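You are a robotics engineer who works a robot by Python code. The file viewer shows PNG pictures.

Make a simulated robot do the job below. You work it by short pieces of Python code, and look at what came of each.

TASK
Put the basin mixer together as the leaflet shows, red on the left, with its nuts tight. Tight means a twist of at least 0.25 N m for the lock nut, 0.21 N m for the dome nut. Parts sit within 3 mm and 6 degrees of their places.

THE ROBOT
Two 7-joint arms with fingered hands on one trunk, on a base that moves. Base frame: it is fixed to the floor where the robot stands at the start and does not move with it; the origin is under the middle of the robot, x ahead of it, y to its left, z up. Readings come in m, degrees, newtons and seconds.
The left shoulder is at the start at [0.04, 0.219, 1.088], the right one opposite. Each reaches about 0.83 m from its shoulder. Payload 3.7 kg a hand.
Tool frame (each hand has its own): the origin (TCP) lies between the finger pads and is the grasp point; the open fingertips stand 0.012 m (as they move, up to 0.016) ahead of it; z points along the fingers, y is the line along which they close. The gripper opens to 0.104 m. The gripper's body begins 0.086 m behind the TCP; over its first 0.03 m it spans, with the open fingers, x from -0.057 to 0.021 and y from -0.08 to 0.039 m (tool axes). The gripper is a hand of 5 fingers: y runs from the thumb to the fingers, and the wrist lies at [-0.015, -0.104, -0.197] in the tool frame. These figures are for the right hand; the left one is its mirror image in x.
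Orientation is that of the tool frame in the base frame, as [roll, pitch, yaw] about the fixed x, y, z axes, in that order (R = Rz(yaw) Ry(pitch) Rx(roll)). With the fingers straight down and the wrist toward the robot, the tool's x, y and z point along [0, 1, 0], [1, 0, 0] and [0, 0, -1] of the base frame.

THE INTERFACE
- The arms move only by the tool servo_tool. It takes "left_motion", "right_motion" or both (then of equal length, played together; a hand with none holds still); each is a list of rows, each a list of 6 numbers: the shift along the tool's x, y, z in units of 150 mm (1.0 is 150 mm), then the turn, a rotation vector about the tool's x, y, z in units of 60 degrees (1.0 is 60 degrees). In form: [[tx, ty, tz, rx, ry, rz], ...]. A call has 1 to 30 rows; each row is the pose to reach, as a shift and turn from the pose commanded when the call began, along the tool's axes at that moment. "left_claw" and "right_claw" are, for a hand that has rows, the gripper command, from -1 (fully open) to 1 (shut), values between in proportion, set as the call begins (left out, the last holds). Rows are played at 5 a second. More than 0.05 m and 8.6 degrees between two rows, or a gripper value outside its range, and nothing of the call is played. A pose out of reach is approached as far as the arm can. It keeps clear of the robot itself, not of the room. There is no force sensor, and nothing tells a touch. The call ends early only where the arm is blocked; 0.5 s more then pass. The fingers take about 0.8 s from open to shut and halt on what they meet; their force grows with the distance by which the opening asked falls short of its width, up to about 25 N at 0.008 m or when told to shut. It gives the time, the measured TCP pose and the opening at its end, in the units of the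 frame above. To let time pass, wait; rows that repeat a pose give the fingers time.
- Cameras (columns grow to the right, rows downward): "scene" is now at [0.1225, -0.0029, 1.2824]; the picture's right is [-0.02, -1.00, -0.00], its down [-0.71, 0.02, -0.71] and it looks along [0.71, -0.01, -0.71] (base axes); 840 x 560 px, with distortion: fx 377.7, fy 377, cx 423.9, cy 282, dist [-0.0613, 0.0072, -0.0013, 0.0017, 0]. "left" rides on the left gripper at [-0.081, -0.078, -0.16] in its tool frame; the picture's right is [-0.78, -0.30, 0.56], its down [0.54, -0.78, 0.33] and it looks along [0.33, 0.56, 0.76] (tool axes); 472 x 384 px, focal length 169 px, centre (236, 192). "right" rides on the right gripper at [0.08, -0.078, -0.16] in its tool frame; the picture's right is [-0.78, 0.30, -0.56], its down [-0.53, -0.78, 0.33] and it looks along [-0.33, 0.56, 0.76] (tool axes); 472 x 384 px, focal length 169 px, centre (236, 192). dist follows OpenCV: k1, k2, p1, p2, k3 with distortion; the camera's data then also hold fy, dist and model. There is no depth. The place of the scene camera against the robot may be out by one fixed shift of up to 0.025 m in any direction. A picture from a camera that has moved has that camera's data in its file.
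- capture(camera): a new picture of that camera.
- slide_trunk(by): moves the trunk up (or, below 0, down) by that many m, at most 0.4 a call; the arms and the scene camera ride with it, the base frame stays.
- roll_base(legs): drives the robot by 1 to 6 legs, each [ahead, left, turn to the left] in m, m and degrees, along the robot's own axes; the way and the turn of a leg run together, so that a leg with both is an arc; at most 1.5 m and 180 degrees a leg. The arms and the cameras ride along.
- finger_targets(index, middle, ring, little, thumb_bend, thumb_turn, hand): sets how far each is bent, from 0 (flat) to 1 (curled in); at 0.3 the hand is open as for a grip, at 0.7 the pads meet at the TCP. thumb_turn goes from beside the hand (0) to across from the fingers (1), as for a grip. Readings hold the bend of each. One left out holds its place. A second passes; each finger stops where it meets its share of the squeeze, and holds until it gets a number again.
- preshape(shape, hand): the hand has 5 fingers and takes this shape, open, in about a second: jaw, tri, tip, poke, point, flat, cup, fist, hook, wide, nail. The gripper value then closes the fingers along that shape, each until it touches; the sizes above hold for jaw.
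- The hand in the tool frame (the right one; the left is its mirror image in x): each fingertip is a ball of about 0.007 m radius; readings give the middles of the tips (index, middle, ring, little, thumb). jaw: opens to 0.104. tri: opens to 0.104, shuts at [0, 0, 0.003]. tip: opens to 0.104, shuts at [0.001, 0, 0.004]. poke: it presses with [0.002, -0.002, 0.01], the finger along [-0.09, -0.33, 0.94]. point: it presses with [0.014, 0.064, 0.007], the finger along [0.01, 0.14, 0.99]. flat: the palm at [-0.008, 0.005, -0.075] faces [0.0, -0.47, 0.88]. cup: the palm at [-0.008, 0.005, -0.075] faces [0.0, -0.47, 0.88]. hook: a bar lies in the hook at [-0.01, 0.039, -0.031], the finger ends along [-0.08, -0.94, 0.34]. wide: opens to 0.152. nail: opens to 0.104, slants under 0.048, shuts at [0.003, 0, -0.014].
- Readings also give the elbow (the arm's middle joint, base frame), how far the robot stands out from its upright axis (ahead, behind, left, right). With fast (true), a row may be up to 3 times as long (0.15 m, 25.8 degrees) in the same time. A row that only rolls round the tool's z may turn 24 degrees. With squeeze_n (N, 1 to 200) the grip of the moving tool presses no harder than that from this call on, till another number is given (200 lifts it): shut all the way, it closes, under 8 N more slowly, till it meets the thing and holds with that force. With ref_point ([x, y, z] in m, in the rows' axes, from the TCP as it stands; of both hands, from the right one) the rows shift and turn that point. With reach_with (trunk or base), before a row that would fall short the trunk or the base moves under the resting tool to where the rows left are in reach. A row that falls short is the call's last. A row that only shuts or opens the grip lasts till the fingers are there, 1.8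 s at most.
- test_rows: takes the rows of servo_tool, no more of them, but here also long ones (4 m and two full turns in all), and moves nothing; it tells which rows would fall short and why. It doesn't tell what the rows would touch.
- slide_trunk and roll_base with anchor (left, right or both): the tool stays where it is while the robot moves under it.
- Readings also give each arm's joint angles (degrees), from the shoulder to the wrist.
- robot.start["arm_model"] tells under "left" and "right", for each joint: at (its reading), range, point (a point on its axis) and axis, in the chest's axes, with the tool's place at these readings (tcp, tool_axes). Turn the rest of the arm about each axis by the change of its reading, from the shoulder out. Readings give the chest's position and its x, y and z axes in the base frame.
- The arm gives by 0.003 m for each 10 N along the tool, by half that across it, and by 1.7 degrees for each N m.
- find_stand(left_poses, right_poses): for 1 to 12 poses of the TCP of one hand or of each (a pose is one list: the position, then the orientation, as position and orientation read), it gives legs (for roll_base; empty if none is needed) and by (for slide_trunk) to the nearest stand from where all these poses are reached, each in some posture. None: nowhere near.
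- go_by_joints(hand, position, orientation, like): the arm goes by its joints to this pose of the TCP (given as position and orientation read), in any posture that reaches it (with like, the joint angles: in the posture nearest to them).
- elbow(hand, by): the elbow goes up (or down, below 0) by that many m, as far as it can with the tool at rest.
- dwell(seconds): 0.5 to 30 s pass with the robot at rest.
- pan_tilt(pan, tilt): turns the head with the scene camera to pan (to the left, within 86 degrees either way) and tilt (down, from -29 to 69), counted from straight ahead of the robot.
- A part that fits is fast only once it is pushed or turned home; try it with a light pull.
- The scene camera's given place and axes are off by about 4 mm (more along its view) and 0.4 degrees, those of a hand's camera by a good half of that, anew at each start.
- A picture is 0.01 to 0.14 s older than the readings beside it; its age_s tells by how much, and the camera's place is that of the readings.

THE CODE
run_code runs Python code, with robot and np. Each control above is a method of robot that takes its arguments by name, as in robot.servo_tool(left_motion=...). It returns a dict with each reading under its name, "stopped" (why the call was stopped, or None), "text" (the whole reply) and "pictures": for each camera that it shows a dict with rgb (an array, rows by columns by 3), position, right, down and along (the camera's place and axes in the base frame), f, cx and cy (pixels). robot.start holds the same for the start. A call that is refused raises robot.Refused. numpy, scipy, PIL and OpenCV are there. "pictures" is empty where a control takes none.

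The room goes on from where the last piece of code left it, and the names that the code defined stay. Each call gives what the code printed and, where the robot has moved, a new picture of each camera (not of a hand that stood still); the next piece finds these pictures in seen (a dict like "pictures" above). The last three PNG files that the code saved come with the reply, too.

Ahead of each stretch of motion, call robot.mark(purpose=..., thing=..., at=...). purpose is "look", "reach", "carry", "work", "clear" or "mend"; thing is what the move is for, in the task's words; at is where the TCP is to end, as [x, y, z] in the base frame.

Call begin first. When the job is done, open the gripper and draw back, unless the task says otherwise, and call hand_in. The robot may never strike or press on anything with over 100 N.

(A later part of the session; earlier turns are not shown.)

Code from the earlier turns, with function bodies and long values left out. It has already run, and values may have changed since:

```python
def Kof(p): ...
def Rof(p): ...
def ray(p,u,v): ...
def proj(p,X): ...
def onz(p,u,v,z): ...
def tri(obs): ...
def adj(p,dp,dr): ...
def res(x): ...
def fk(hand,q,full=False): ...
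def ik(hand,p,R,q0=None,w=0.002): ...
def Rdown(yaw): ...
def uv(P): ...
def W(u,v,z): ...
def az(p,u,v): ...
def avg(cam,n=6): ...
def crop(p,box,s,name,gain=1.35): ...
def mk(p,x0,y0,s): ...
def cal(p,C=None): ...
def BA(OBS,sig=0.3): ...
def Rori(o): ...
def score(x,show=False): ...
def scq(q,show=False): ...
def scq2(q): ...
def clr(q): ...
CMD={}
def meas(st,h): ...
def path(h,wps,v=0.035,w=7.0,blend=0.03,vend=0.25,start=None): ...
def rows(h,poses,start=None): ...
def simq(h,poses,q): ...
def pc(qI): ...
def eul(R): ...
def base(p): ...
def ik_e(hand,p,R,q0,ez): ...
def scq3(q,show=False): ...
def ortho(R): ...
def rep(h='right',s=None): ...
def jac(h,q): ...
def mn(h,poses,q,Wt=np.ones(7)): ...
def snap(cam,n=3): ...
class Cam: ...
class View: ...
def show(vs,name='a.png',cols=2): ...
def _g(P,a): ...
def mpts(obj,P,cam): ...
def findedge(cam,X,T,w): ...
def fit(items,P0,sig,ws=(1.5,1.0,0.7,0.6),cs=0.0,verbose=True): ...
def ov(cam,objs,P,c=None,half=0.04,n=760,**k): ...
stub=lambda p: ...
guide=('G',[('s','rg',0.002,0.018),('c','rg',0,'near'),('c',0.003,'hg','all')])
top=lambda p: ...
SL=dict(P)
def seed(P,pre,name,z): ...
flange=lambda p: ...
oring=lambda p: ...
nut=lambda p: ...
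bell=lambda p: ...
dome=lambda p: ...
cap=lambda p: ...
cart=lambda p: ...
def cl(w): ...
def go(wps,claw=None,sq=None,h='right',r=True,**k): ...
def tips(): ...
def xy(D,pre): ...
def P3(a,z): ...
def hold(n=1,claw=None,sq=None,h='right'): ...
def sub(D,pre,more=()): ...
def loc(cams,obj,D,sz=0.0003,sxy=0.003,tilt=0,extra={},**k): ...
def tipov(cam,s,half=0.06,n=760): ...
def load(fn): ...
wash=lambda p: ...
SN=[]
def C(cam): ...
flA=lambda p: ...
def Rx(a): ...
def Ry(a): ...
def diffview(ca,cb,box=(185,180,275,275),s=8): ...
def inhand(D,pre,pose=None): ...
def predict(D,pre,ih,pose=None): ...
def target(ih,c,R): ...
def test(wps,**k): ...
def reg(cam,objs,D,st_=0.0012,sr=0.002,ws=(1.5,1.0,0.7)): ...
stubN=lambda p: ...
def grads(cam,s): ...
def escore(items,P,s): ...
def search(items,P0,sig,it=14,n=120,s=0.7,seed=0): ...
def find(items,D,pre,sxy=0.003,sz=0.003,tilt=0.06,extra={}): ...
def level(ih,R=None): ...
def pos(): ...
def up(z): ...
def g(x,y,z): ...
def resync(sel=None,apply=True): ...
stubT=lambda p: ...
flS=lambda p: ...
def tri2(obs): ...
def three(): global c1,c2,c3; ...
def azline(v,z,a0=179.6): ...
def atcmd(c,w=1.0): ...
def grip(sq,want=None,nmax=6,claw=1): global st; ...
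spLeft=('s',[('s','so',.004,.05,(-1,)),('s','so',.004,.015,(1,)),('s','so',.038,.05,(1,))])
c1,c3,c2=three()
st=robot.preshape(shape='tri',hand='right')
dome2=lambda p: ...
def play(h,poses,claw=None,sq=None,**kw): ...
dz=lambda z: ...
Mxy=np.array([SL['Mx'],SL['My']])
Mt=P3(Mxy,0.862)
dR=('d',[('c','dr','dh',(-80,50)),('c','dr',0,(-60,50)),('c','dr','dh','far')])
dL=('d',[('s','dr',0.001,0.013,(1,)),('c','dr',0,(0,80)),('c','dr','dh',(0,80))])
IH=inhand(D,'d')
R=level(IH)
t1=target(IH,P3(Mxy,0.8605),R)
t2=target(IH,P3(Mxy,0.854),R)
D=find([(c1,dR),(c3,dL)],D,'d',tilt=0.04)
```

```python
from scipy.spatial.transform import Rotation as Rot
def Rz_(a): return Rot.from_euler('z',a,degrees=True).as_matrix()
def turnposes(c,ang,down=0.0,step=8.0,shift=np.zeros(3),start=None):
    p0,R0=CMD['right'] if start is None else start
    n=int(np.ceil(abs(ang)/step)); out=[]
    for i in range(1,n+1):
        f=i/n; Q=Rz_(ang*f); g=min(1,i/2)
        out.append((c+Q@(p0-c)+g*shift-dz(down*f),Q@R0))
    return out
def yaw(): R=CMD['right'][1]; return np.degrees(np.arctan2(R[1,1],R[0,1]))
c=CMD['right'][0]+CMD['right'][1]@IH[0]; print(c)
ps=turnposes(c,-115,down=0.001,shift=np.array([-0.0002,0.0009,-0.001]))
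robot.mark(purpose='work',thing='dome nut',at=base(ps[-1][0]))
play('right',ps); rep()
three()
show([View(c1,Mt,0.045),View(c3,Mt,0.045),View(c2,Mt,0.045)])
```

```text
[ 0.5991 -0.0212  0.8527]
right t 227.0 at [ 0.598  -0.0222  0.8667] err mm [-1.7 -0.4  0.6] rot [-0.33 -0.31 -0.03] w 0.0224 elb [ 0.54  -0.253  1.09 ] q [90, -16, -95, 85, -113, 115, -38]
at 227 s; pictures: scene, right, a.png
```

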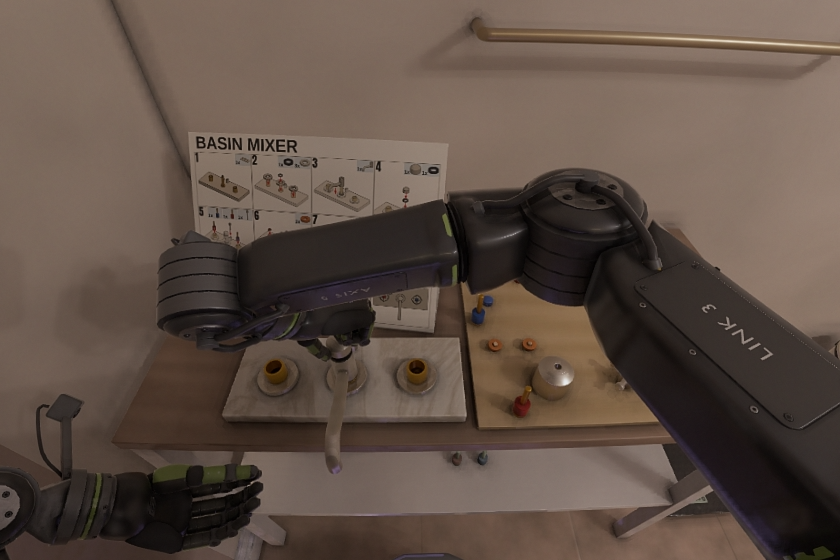

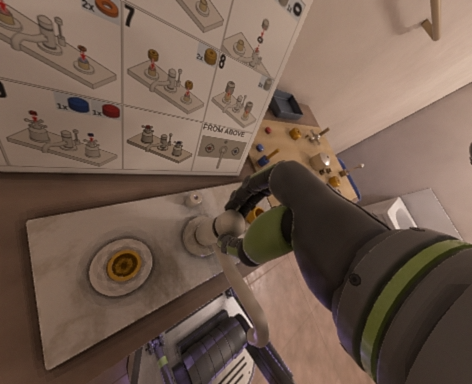

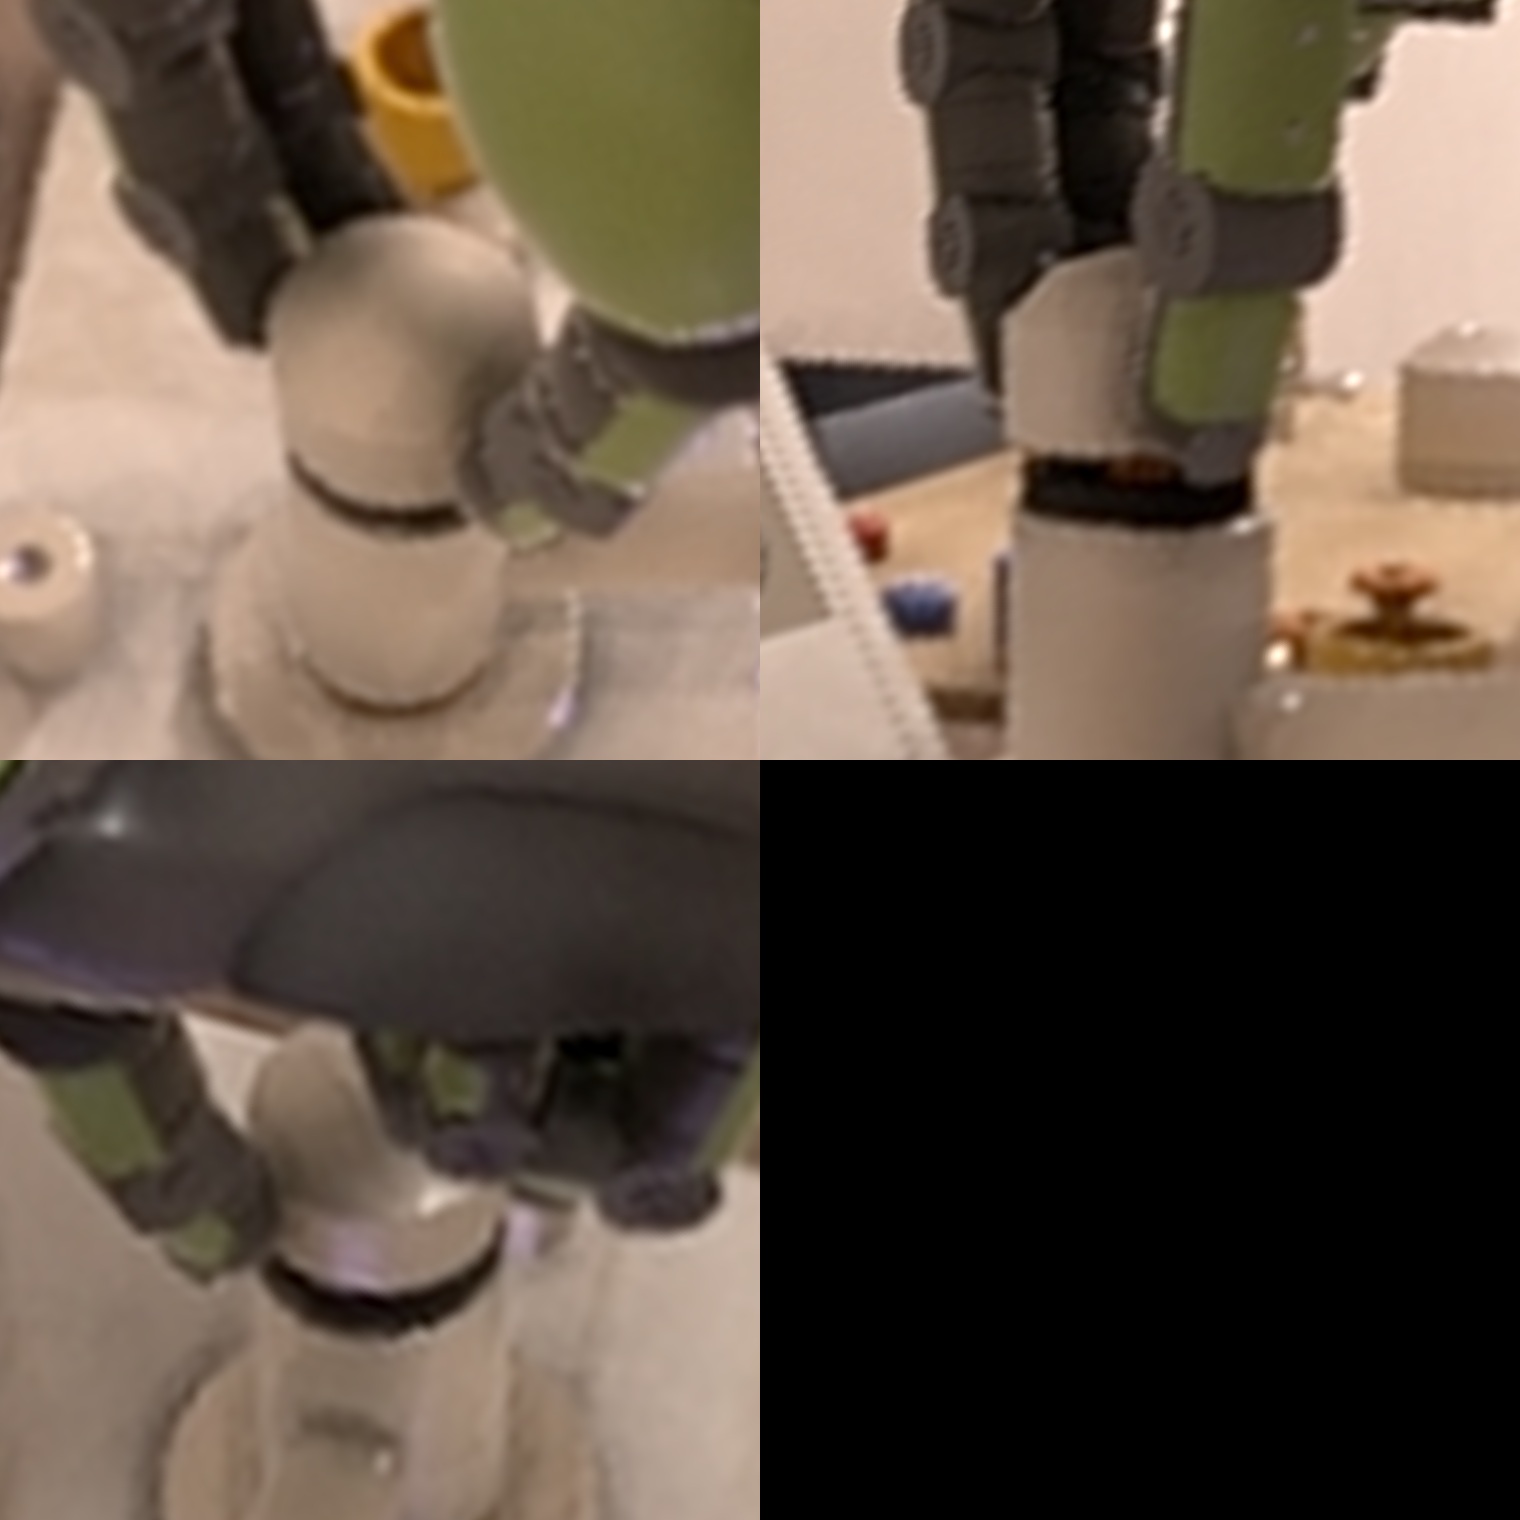

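```python
atcmd(c1)
reg(c1,[flS('L'),flS('M'),stubT('L'),guide],SL,ws=(2,1.5,1.0,0.7,0.7))
reg(c3,[flS('L'),stubT('L'),spLeft,flS('M')],SL)
reg(c2,[flS('L'),flS('R'),flS('M'),stubT('L'),stubT('R')],SL,ws=(2,1.5,1.0,0.7,0.7))
dL2=('d',[('s','dr',0.001,0.013,(-1,)),('c','dr',0,(-80,0))])
dS=('d',[('c','dr',0,(-60,80))])
dR2=('d',[('c','dr',0,(-70,40)),('c','dr','dh','far'),('s','dr',0.001,0.013,(-1,))])
D.update(da=0,db=0,dx=Mxy[0],dy=Mxy[1],dz=0.855)
D=find([(c1,dR2),(c3,dL2),(c2,dS)],D,'d',tilt=0.04)
show([ov(c1,[dR2,spLeft],D,Mt,0.03),ov(c3,[dL2,spLeft],D,Mt,0.03),ov(c2,[dS,spLeft],D,Mt,0.03),View(SN[-5],Mt,0.03)])
```

```text
reg right [ 1.2  0.4  0.2 -1.  -0.7 -2.4] med 0.22 n 191/202
reg left [ 0.   0.2 -0.5 -0.6  1.  -0.2] med 0.20 n 155/158
reg scene [-0.1 -0.2  1.8 -1.7 -1.   3.7] med 0.20 n 210/227
dx=598.8(0.2) dy=-21.2(0.2) dz=855.0(0.2) da=40.8(23.7) db=26.8(17.7) | med res 0.12 px
at 227 s; pictures: a.png
```

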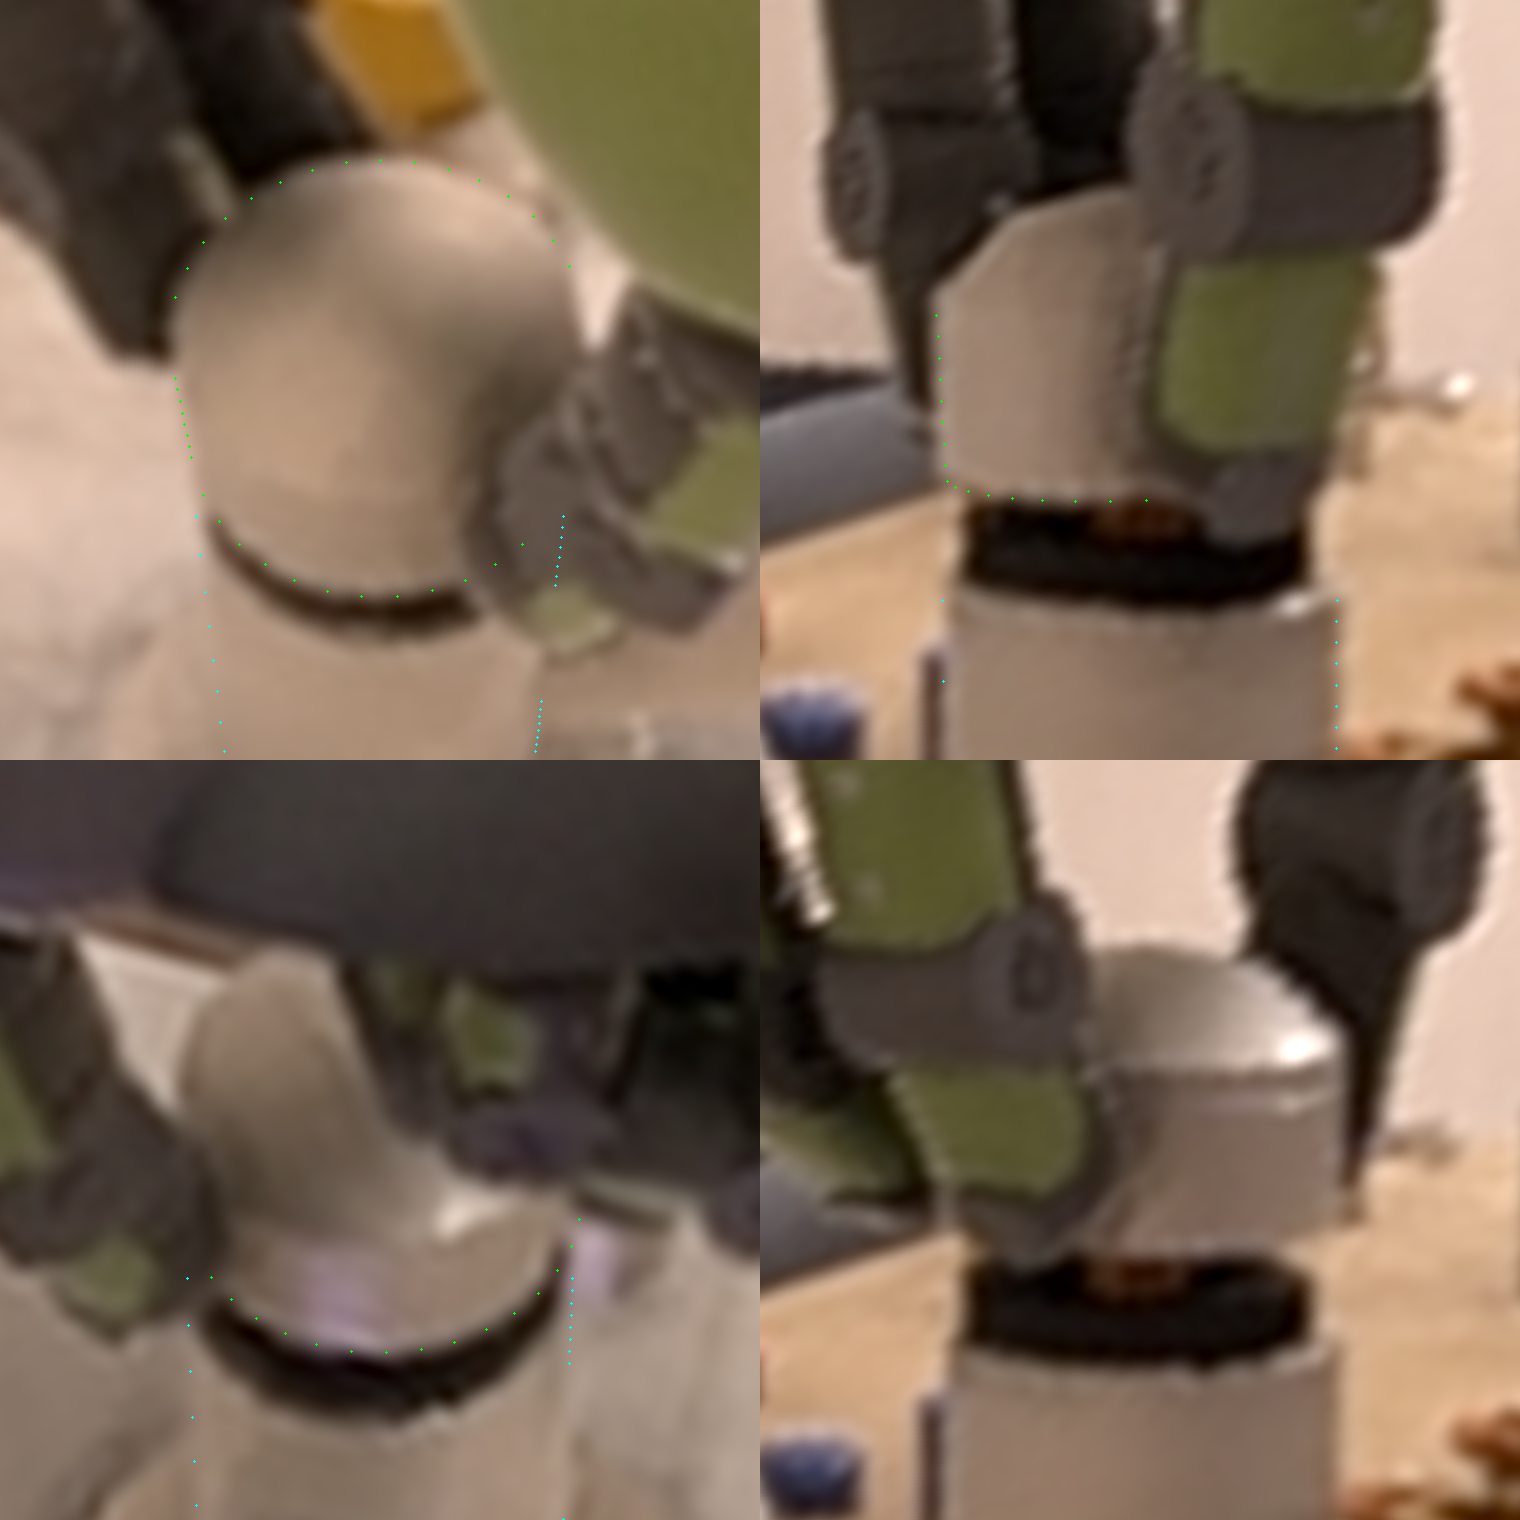

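```python
def stroke(axy,z,y0,y1,wopen,sq,down=0.0,nturn=8):
    p=P3(axy,z); ya=yaw()
    ps=[CMD['right']]
    if np.linalg.norm(CMD['right'][0]-p)>1e-5 or CMD['right'][1][2,2]>-0.999999: ps.append((p,Rdown(ya)))
    n=int(np.ceil(abs(y0-ya)/23.5))
    ps+=[(p,Rdown(ya+(y0-ya)*i/n)) for i in range(1,n+1)]
    play('right',ps,claw=cl(wopen))
    ps=[(p,Rdown(y0))]+[(p,Rdown(y0+(y1-y0)*i/nturn)) for i in range(1,nturn+1)]
    play('right',ps,claw=1,sq=sq); rep()
axM=Mxy+np.array([0,0.0004])
robot.mark(purpose='work',thing='dome nut',at=base(P3(axM,0.866)))
before=c3
stroke(axM,0.8665,72,-45,0.046,25)
three()
reg(c3,[flS('L'),stubT('L'),spLeft,flS('M')],SL)
show([View(before,Mt,0.03),View(c3,Mt,0.03),View(c1,Mt,0.04),View(c2,Mt,0.04)])
```

```text
right t 233.0 at [ 0.599  -0.0193  0.8652] err mm [-0.1  1.1 -1.3] rot [ 0.   0.  -0.2] w 0.019 elb [ 0.539 -0.246  1.106] q [94, -16, -98, 84, -107, 111, -38]
reg left [ 0.  -0.2  1.4 -1.8 -0.  -1.1] med 0.19 n 145/158
at 233 s; pictures: scene, right, a.png
```

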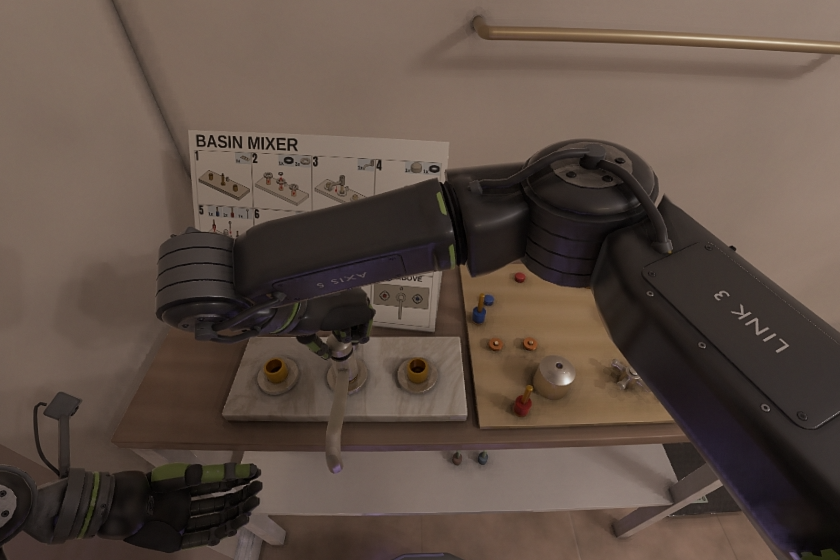

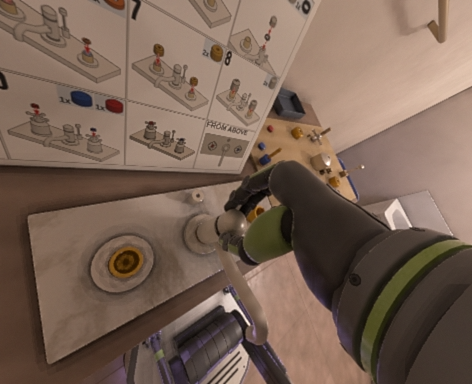

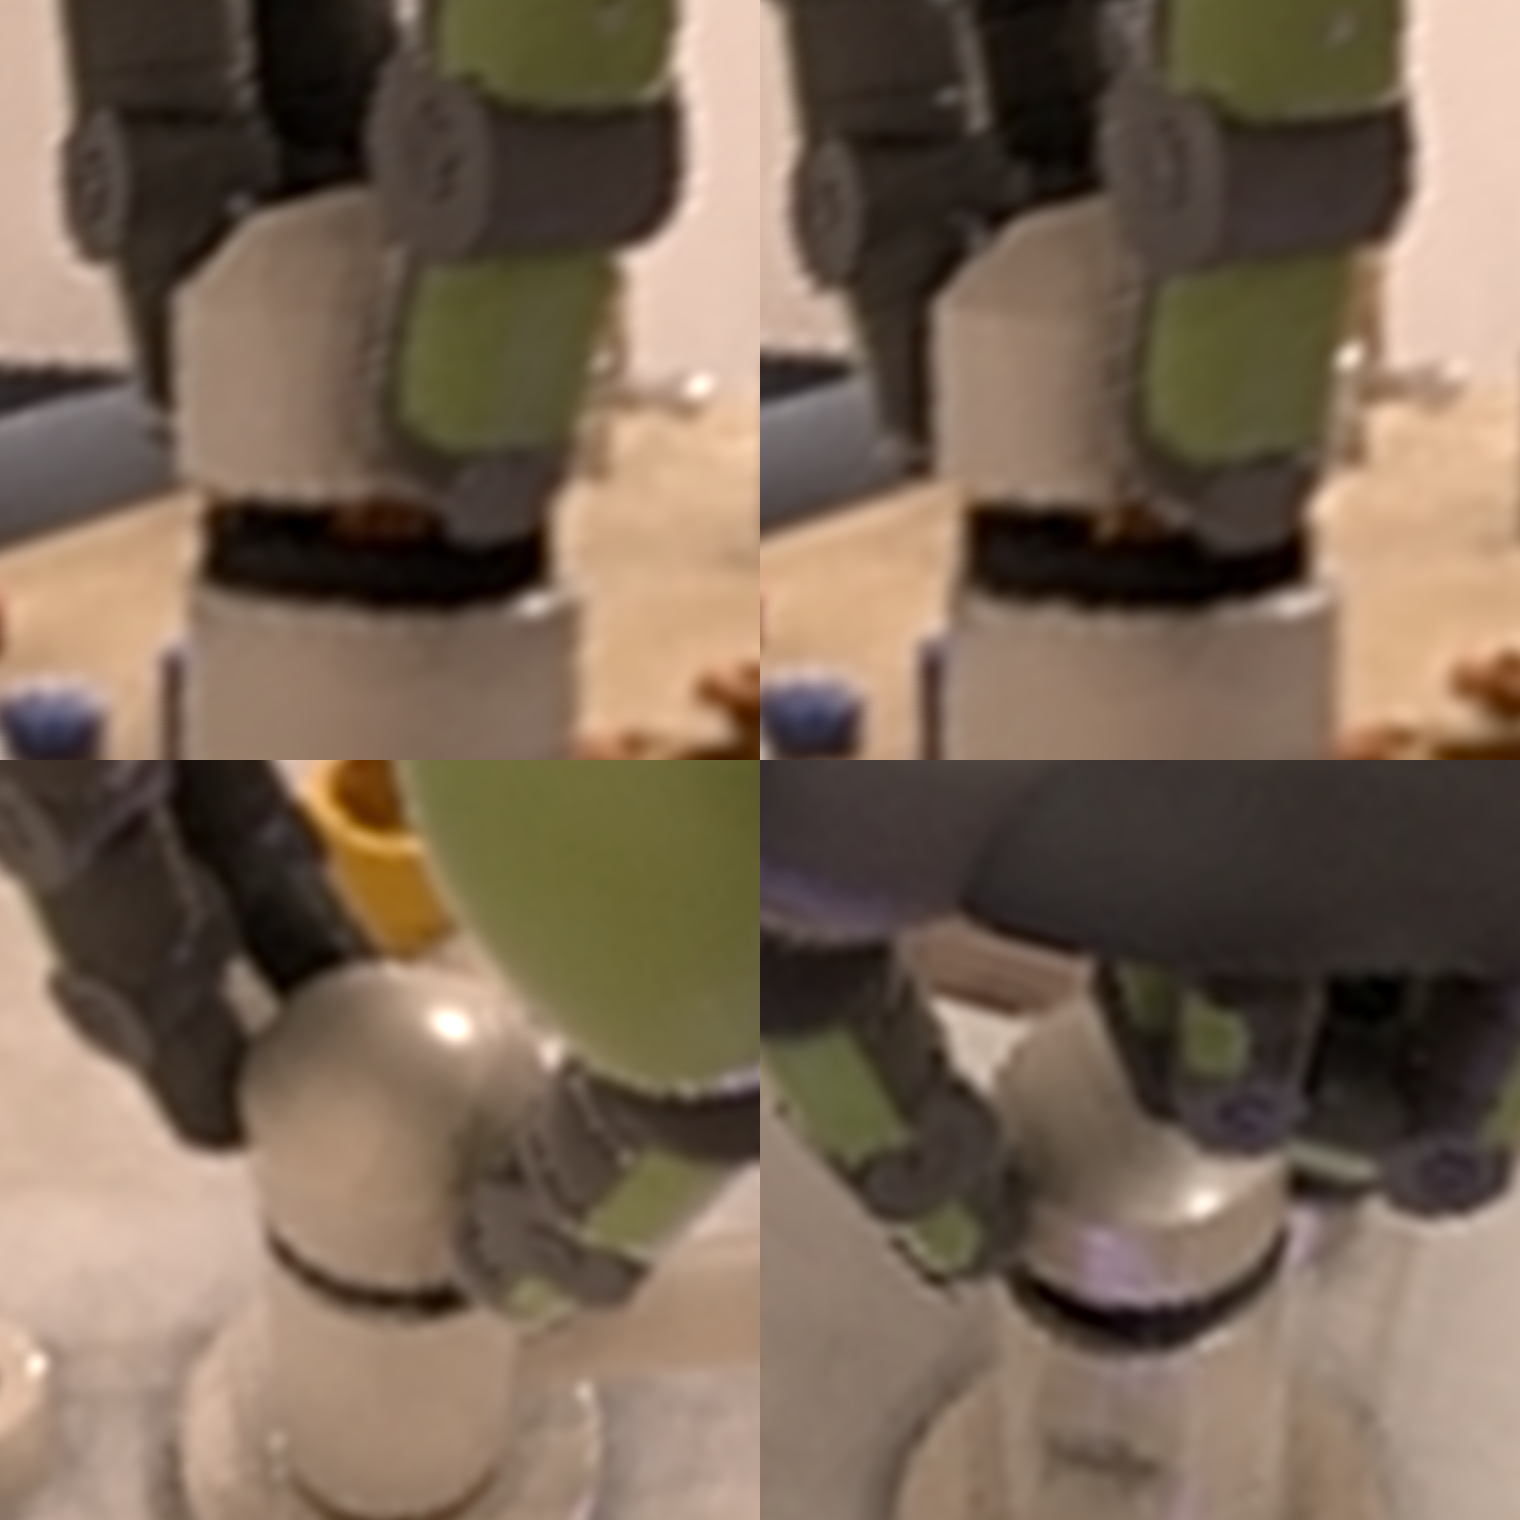

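```python
from scipy.ndimage import map_coordinates
def gap(c,cxy,r,z0,z1,angs=np.arange(-50,-14,3.0)):
    a0=np.arctan2(*(c.o[:2]-cxy)[::-1]); zs=np.arange(z0,z1,0.00005); g=c.img.astype(float).mean(2); pr=0
    for a in np.radians(angs):
        X=np.c_[np.full(len(zs),cxy[0]+r*np.cos(a0+a)),np.full(len(zs),cxy[1]+r*np.sin(a0+a)),zs]
        p=c.pr(X); pr=pr+map_coordinates(g,[p[:,1],p[:,0]],order=3)
    pr/=len(angs); lo=pr.min(); i=pr.argmin()
    t0=(lo+pr[:20].mean())/2; t1=(lo+pr[-20:].mean())/2
    return zs[:i][pr[:i]>t0][-1], zs[i:][pr[i:]>t1][0]
def dgap(c): 
    a,b=gap(c,Mxy,0.0157,0.8415,0.860); print('spout top %.2f nut bottom %.2f gap %.2f'%(a*1e3,b*1e3,(b-a)*1e3))
dgap(before); dgap(c3)
before=c3
stroke(axM,0.866,72,-45,0.046,25)
three(); reg(c3,[flS('L'),stubT('L'),spLeft,flS('M')],SL); dgap(c3)
show([View(before,Mt,0.03),View(c3,Mt,0.03)])
```

```text
spout top 846.10 nut bottom 853.75 gap 7.65
spout top 845.85 nut bottom 853.45 gap 7.60
right t 239.3 at [ 0.5975 -0.0212  0.8646] err mm [-1.6 -0.8 -1.4] rot [-0.14 -0.42 -0.2 ] w 0.0203 elb [ 0.543 -0.247  1.086] q [90, -16, -95, 84, -112, 115, -39]
reg left [-0.8 -0.6  0.9 -1.8  0.5 -0.4] med 0.19 n 154/158
spout top 846.00 nut bottom 853.00 gap 7.00
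at 239 s; pictures: scene, a.png
```

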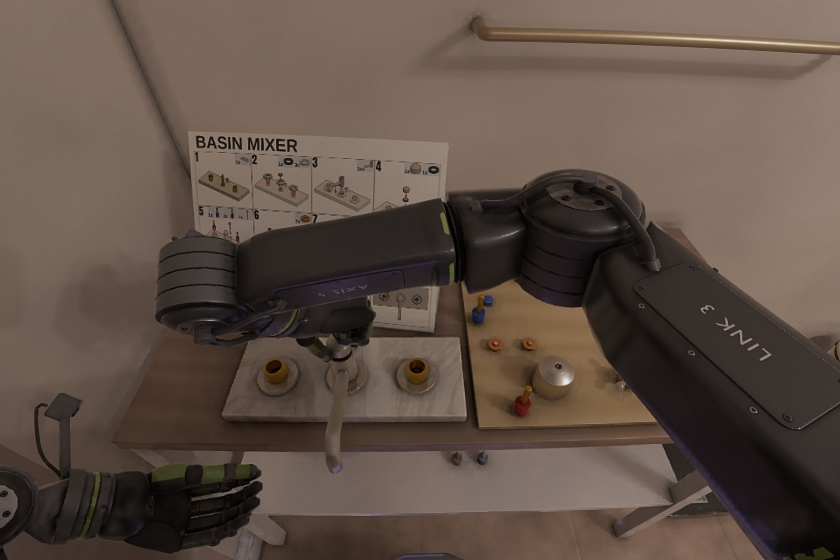

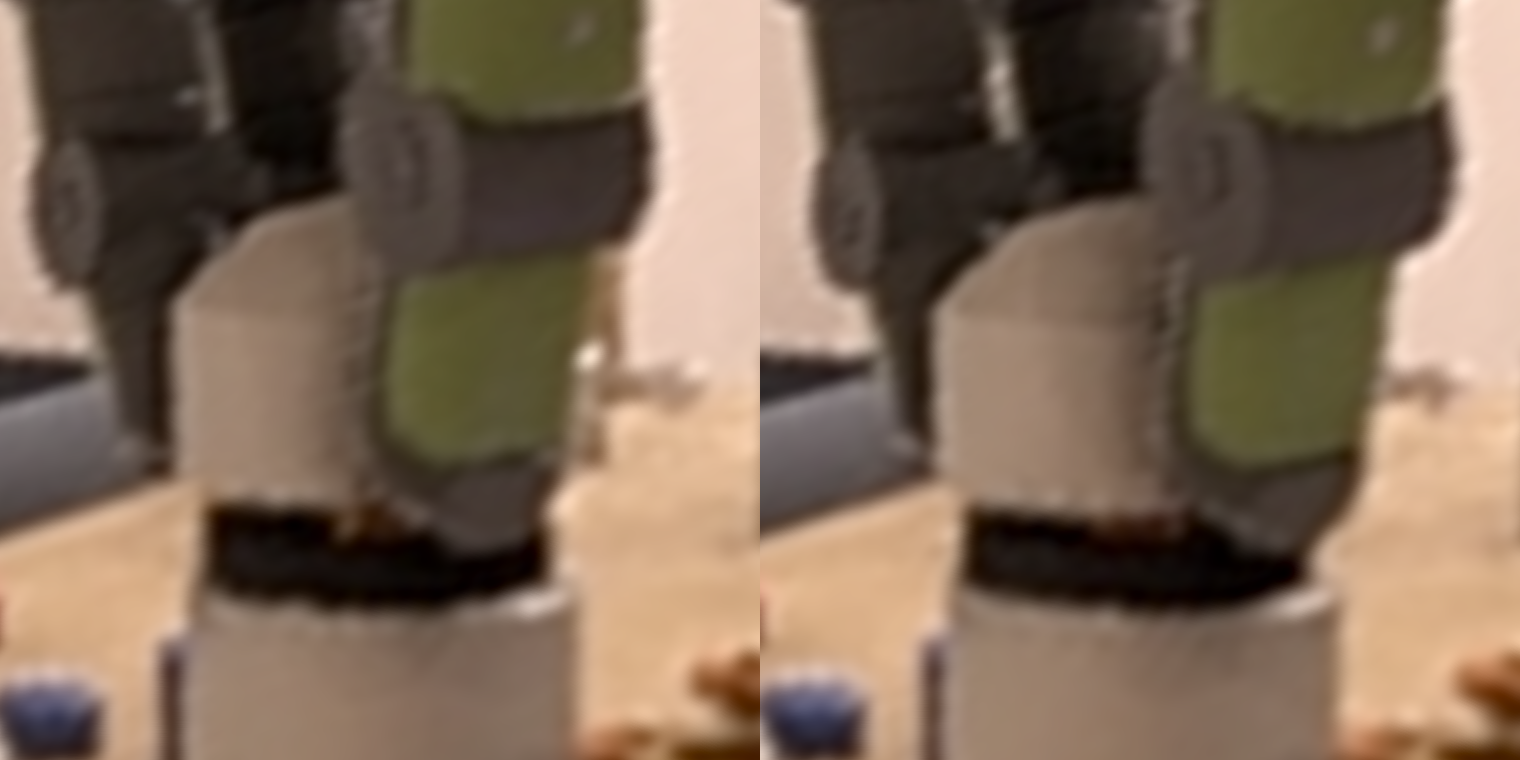

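```python
vs=[View(c3,Mt,0.03)]
for z in (0.8655,0.865):
    stroke(axM,z,72,-45,0.046,25)
    three(); reg(c3,[flS('L'),stubT('L'),spLeft,flS('M')],SL); dgap(c3); vs.append(View(c3,Mt,0.03))
show(vs+[View(c2,np.array([0.53,-0.02,0.83]),0.11)])
```

```text
right t 245.5 at [ 0.5983 -0.0214  0.8641] err mm [-0.8 -0.9 -1.4] rot [-0.35 -0.21 -0.1 ] w 0.0203 elb [ 0.542 -0.248  1.103] q [94, -16, -98, 84, -108, 112, -38]
reg left [-0.8 -0.6  0.7 -2.   0.7 -0.8] med 0.20 n 150/158
spout top 845.80 nut bottom 852.65 gap 6.85
right t 251.8 at [ 0.5972 -0.0197  0.8639] err mm [-1.9  0.7 -1.1] rot [-0.35 -0.35 -0.1 ] w 0.0207 elb [ 0.54  -0.248  1.086] q [90, -16, -95, 84, -113, 115, -40]
reg left [-1.  -0.7  0.6 -1.8  0.5 -0.2] med 0.19 n 150/158
spout top 845.95 nut bottom 852.25 gap 6.30
at 252 s; pictures: scene, a.png
```

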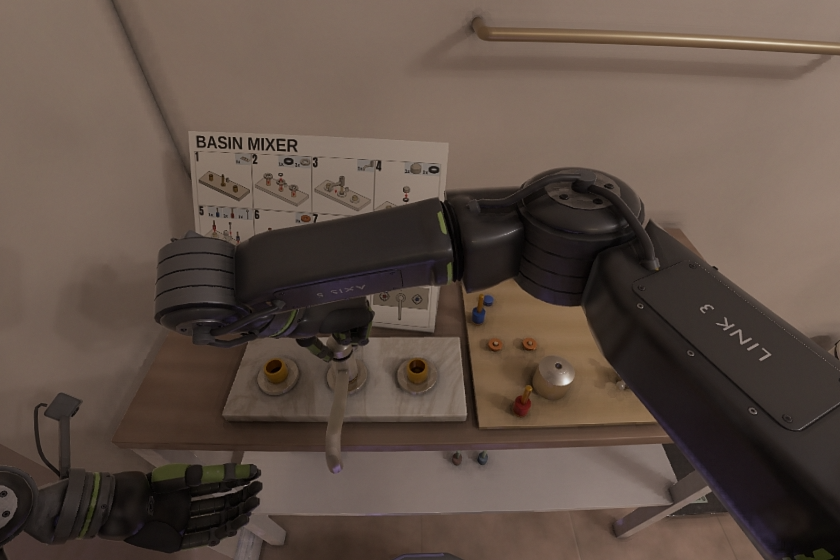

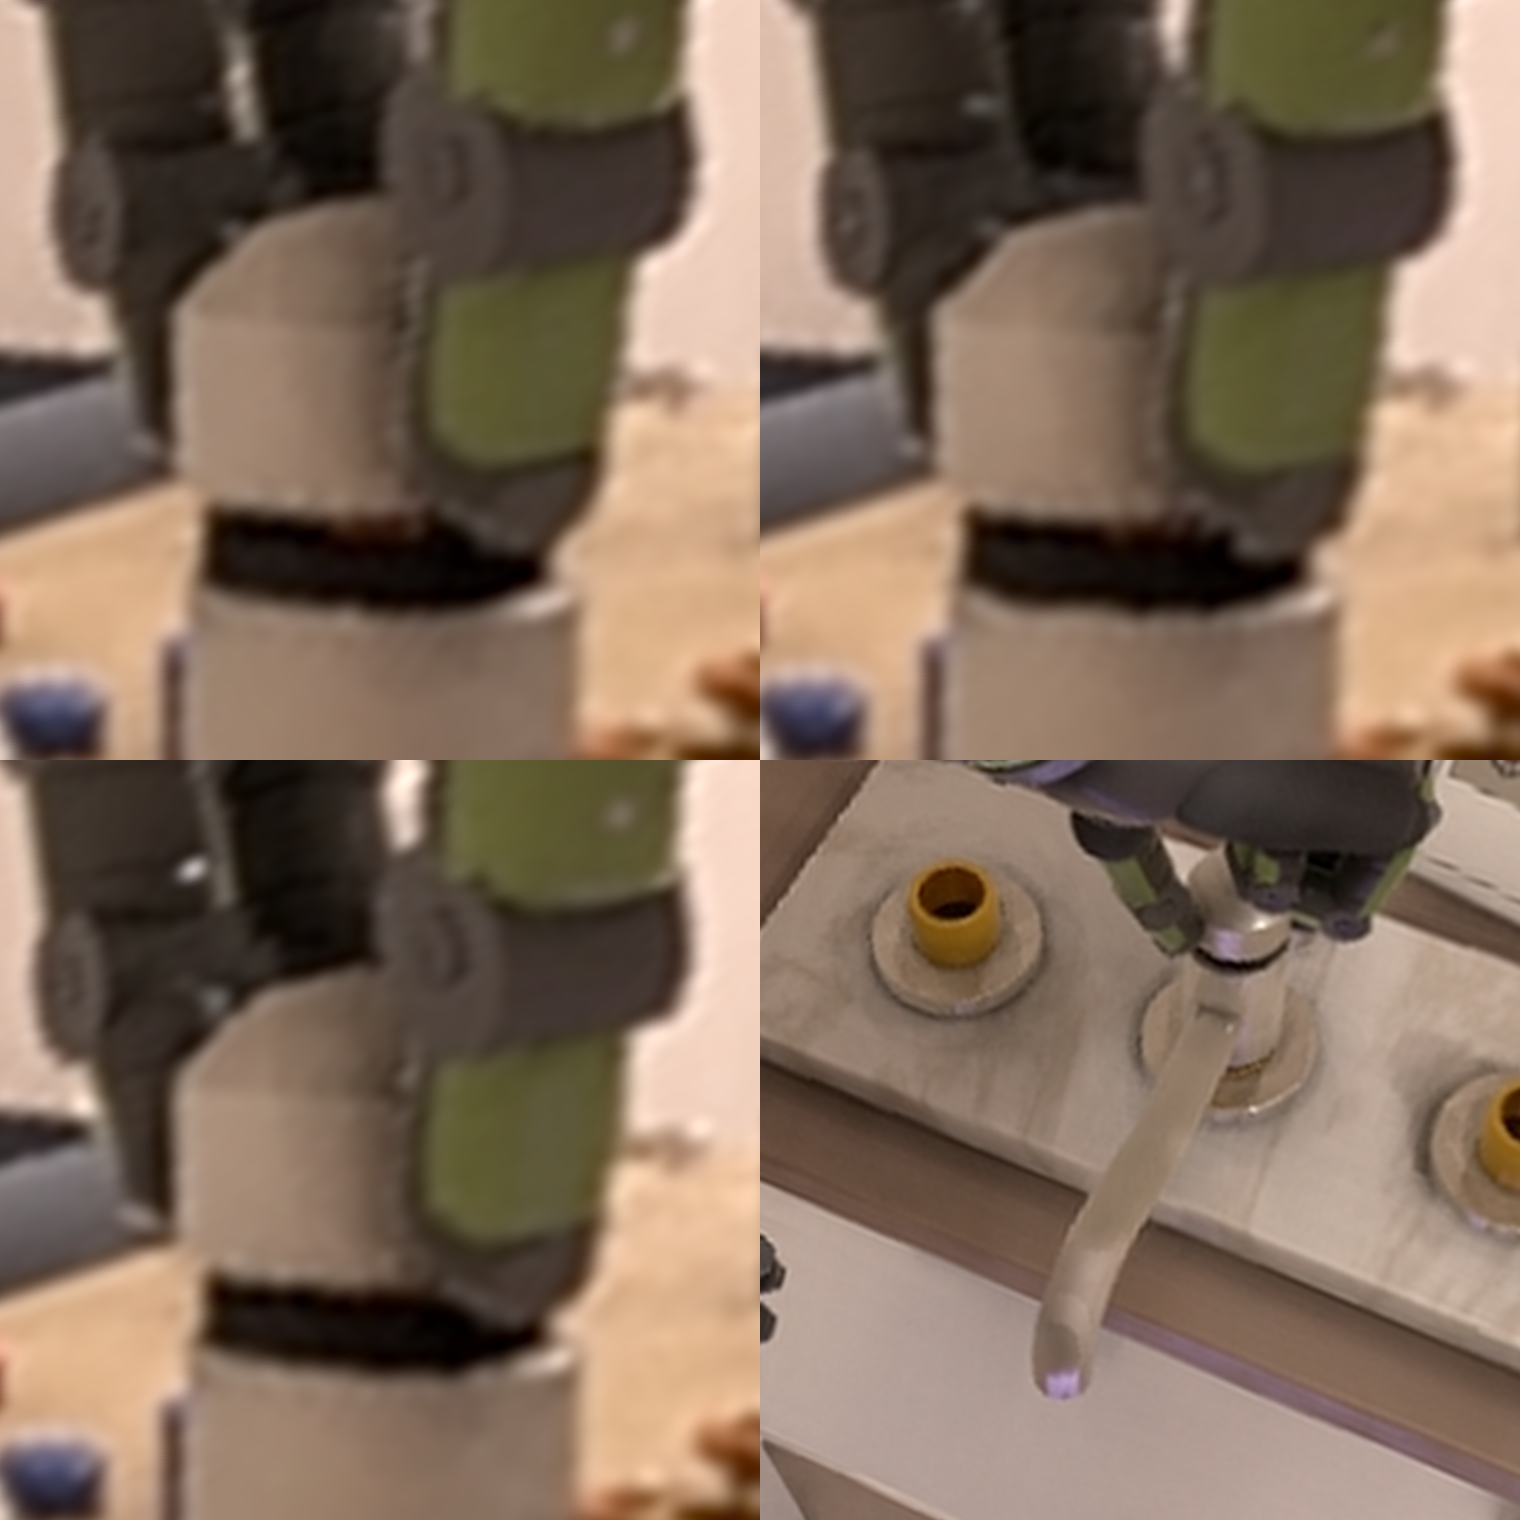

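```python
vs=[View(c3,Mt,0.03)]
stroke(axM,0.865,72,-45,0.046,25); print(tips()[[0,1,4]])
three(); reg(c3,[flS('L'),stubT('L'),spLeft,flS('M')],SL); dgap(c3); vs.append(View(c3,Mt,0.03))
show(vs+[View(c1,Mt,0.04),View(c2,np.array([0.53,-0.02,0.83]),0.11)])
```

```text
right t 258.0 at [ 0.5986 -0.0201  0.8637] err mm [-0.5  0.3 -1.3] rot [-0.07  0.07  0.  ] w 0.0212 elb [ 0.541 -0.249  1.098] q [91, -16, -97, 84, -110, 113, -39]
[[ 0.0094  0.0173  0.0043]
 [-0.0102  0.017   0.0032]
 [-0.001  -0.0208  0.0028]]
reg left [-0.8 -1.   0.7 -1.8  0.5 -0.9] med 0.19 n 153/158
spout top 846.00 nut bottom 851.95 gap 5.95
at 258 s; pictures: scene, a.png
```

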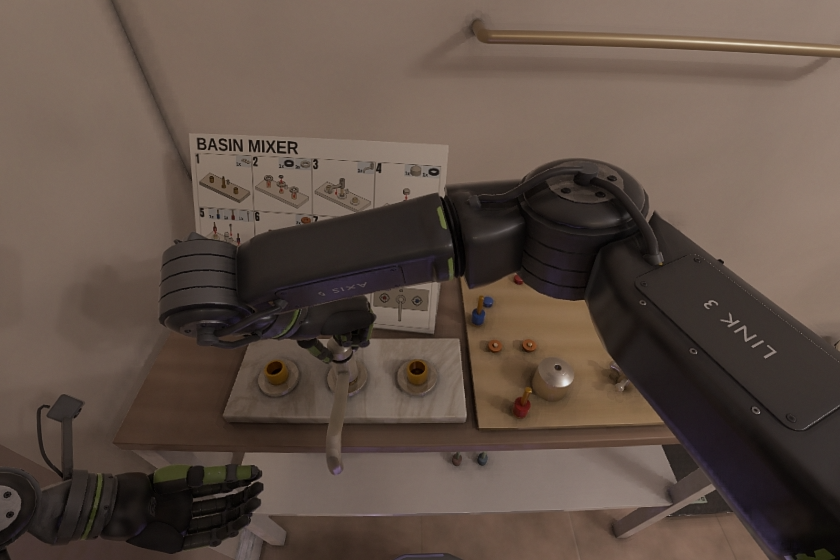

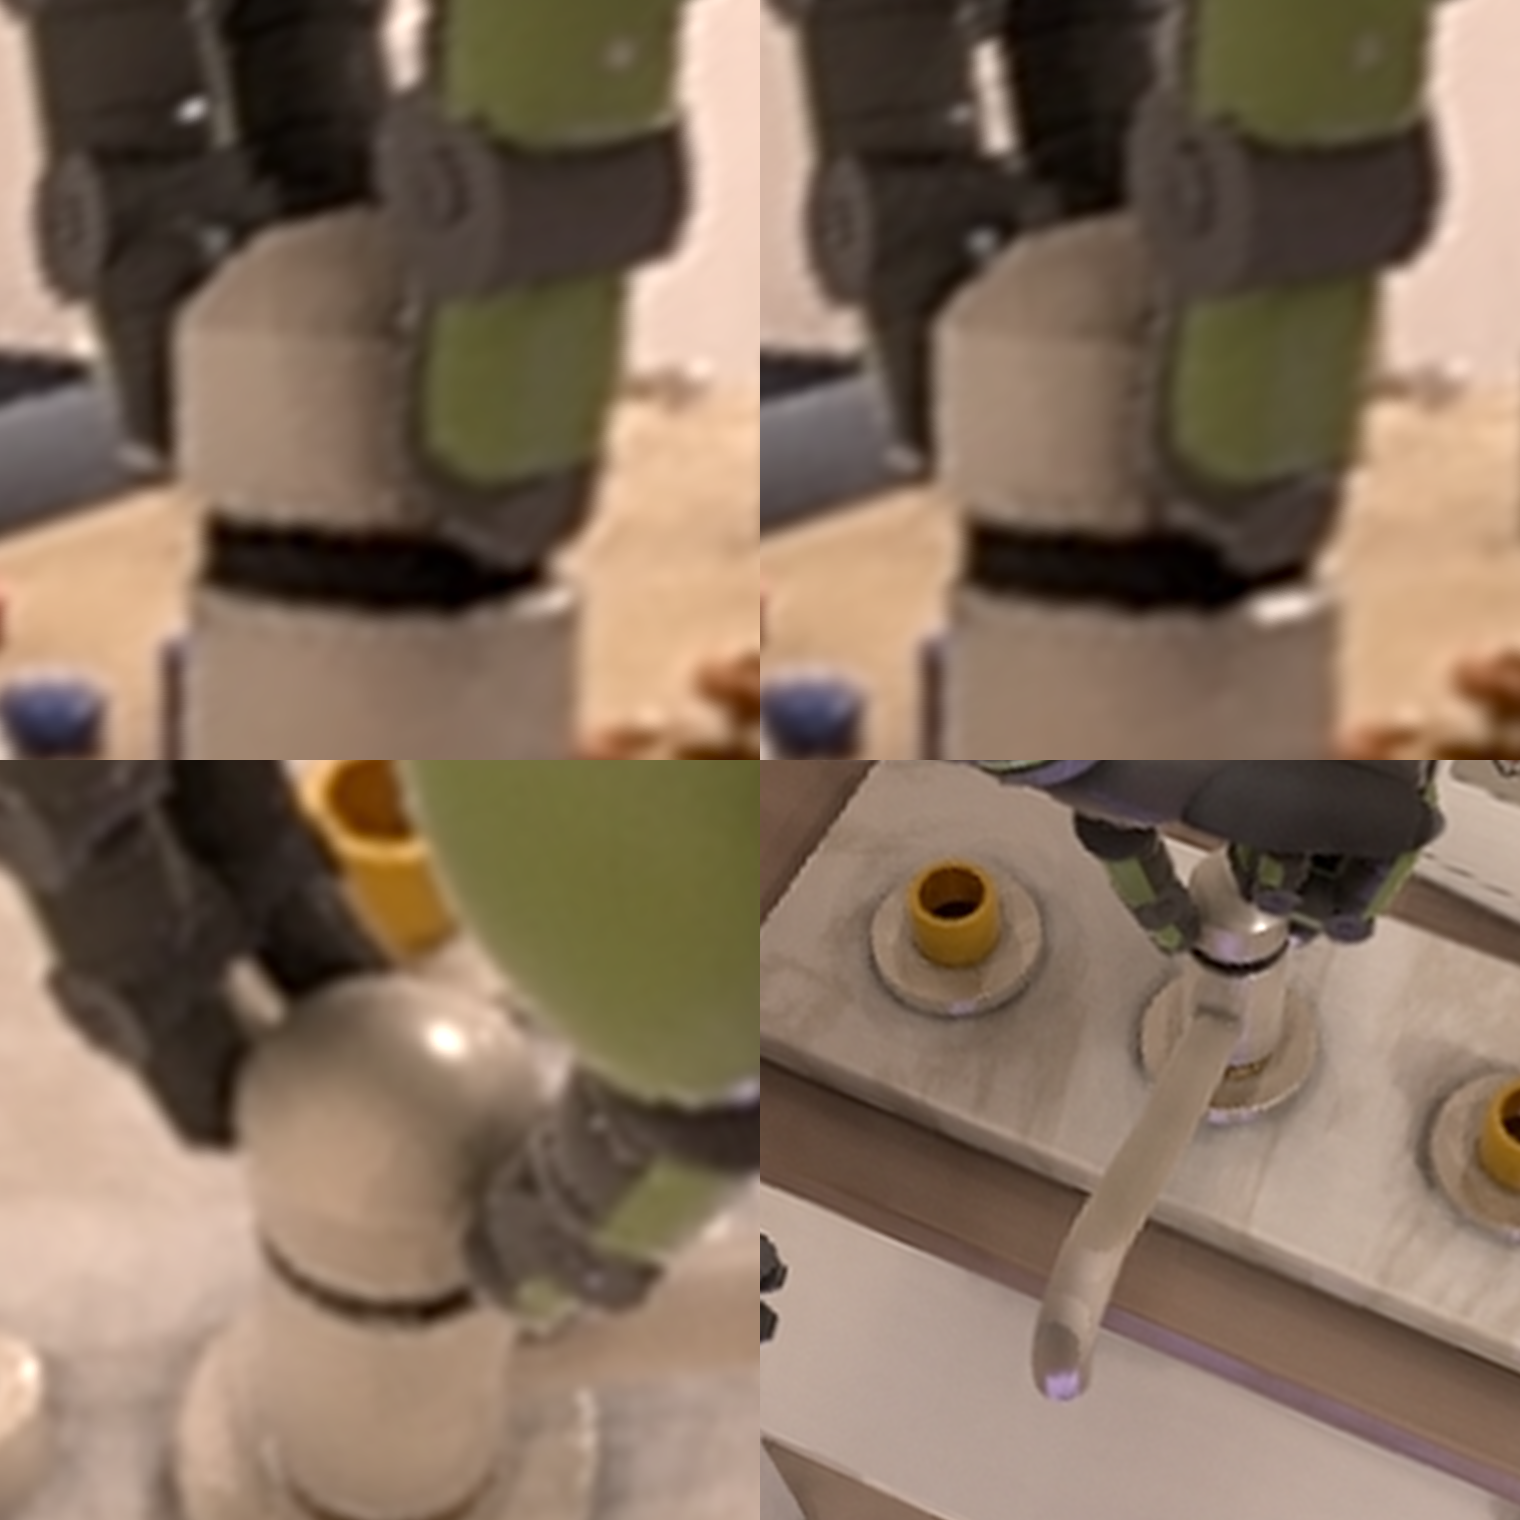

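```python
vs=[View(c3,Mt,0.03)]
stroke(axM,0.8645,72,-45,0.046,25); print(tips()[[0,1,4]])
three(); reg(c3,[flS('L'),stubT('L'),spLeft,flS('M')],SL); dgap(c3); vs.append(View(c3,Mt,0.03))
show(vs+[View(c1,Mt,0.04),View(c2,np.array([0.53,-0.02,0.83]),0.11)])
```

```text
right t 264.9 at [ 0.598  -0.0205  0.8637] err mm [-1.1 -0.1 -0.8] rot [ 0.07 -0.64 -0.1 ] w 0.0207 elb [ 0.541 -0.249  1.083] q [90, -16, -95, 84, -112, 115, -39]
[[ 0.0092  0.0166  0.0042]
 [-0.0087  0.0168  0.0035]
 [-0.0008 -0.0192  0.0028]]
reg left [-0.9 -1.1  0.6 -2.   0.5  0. ] med 0.20 n 155/158
spout top 846.05 nut bottom 851.70 gap 5.65
at 265 s; pictures: scene, a.png
```

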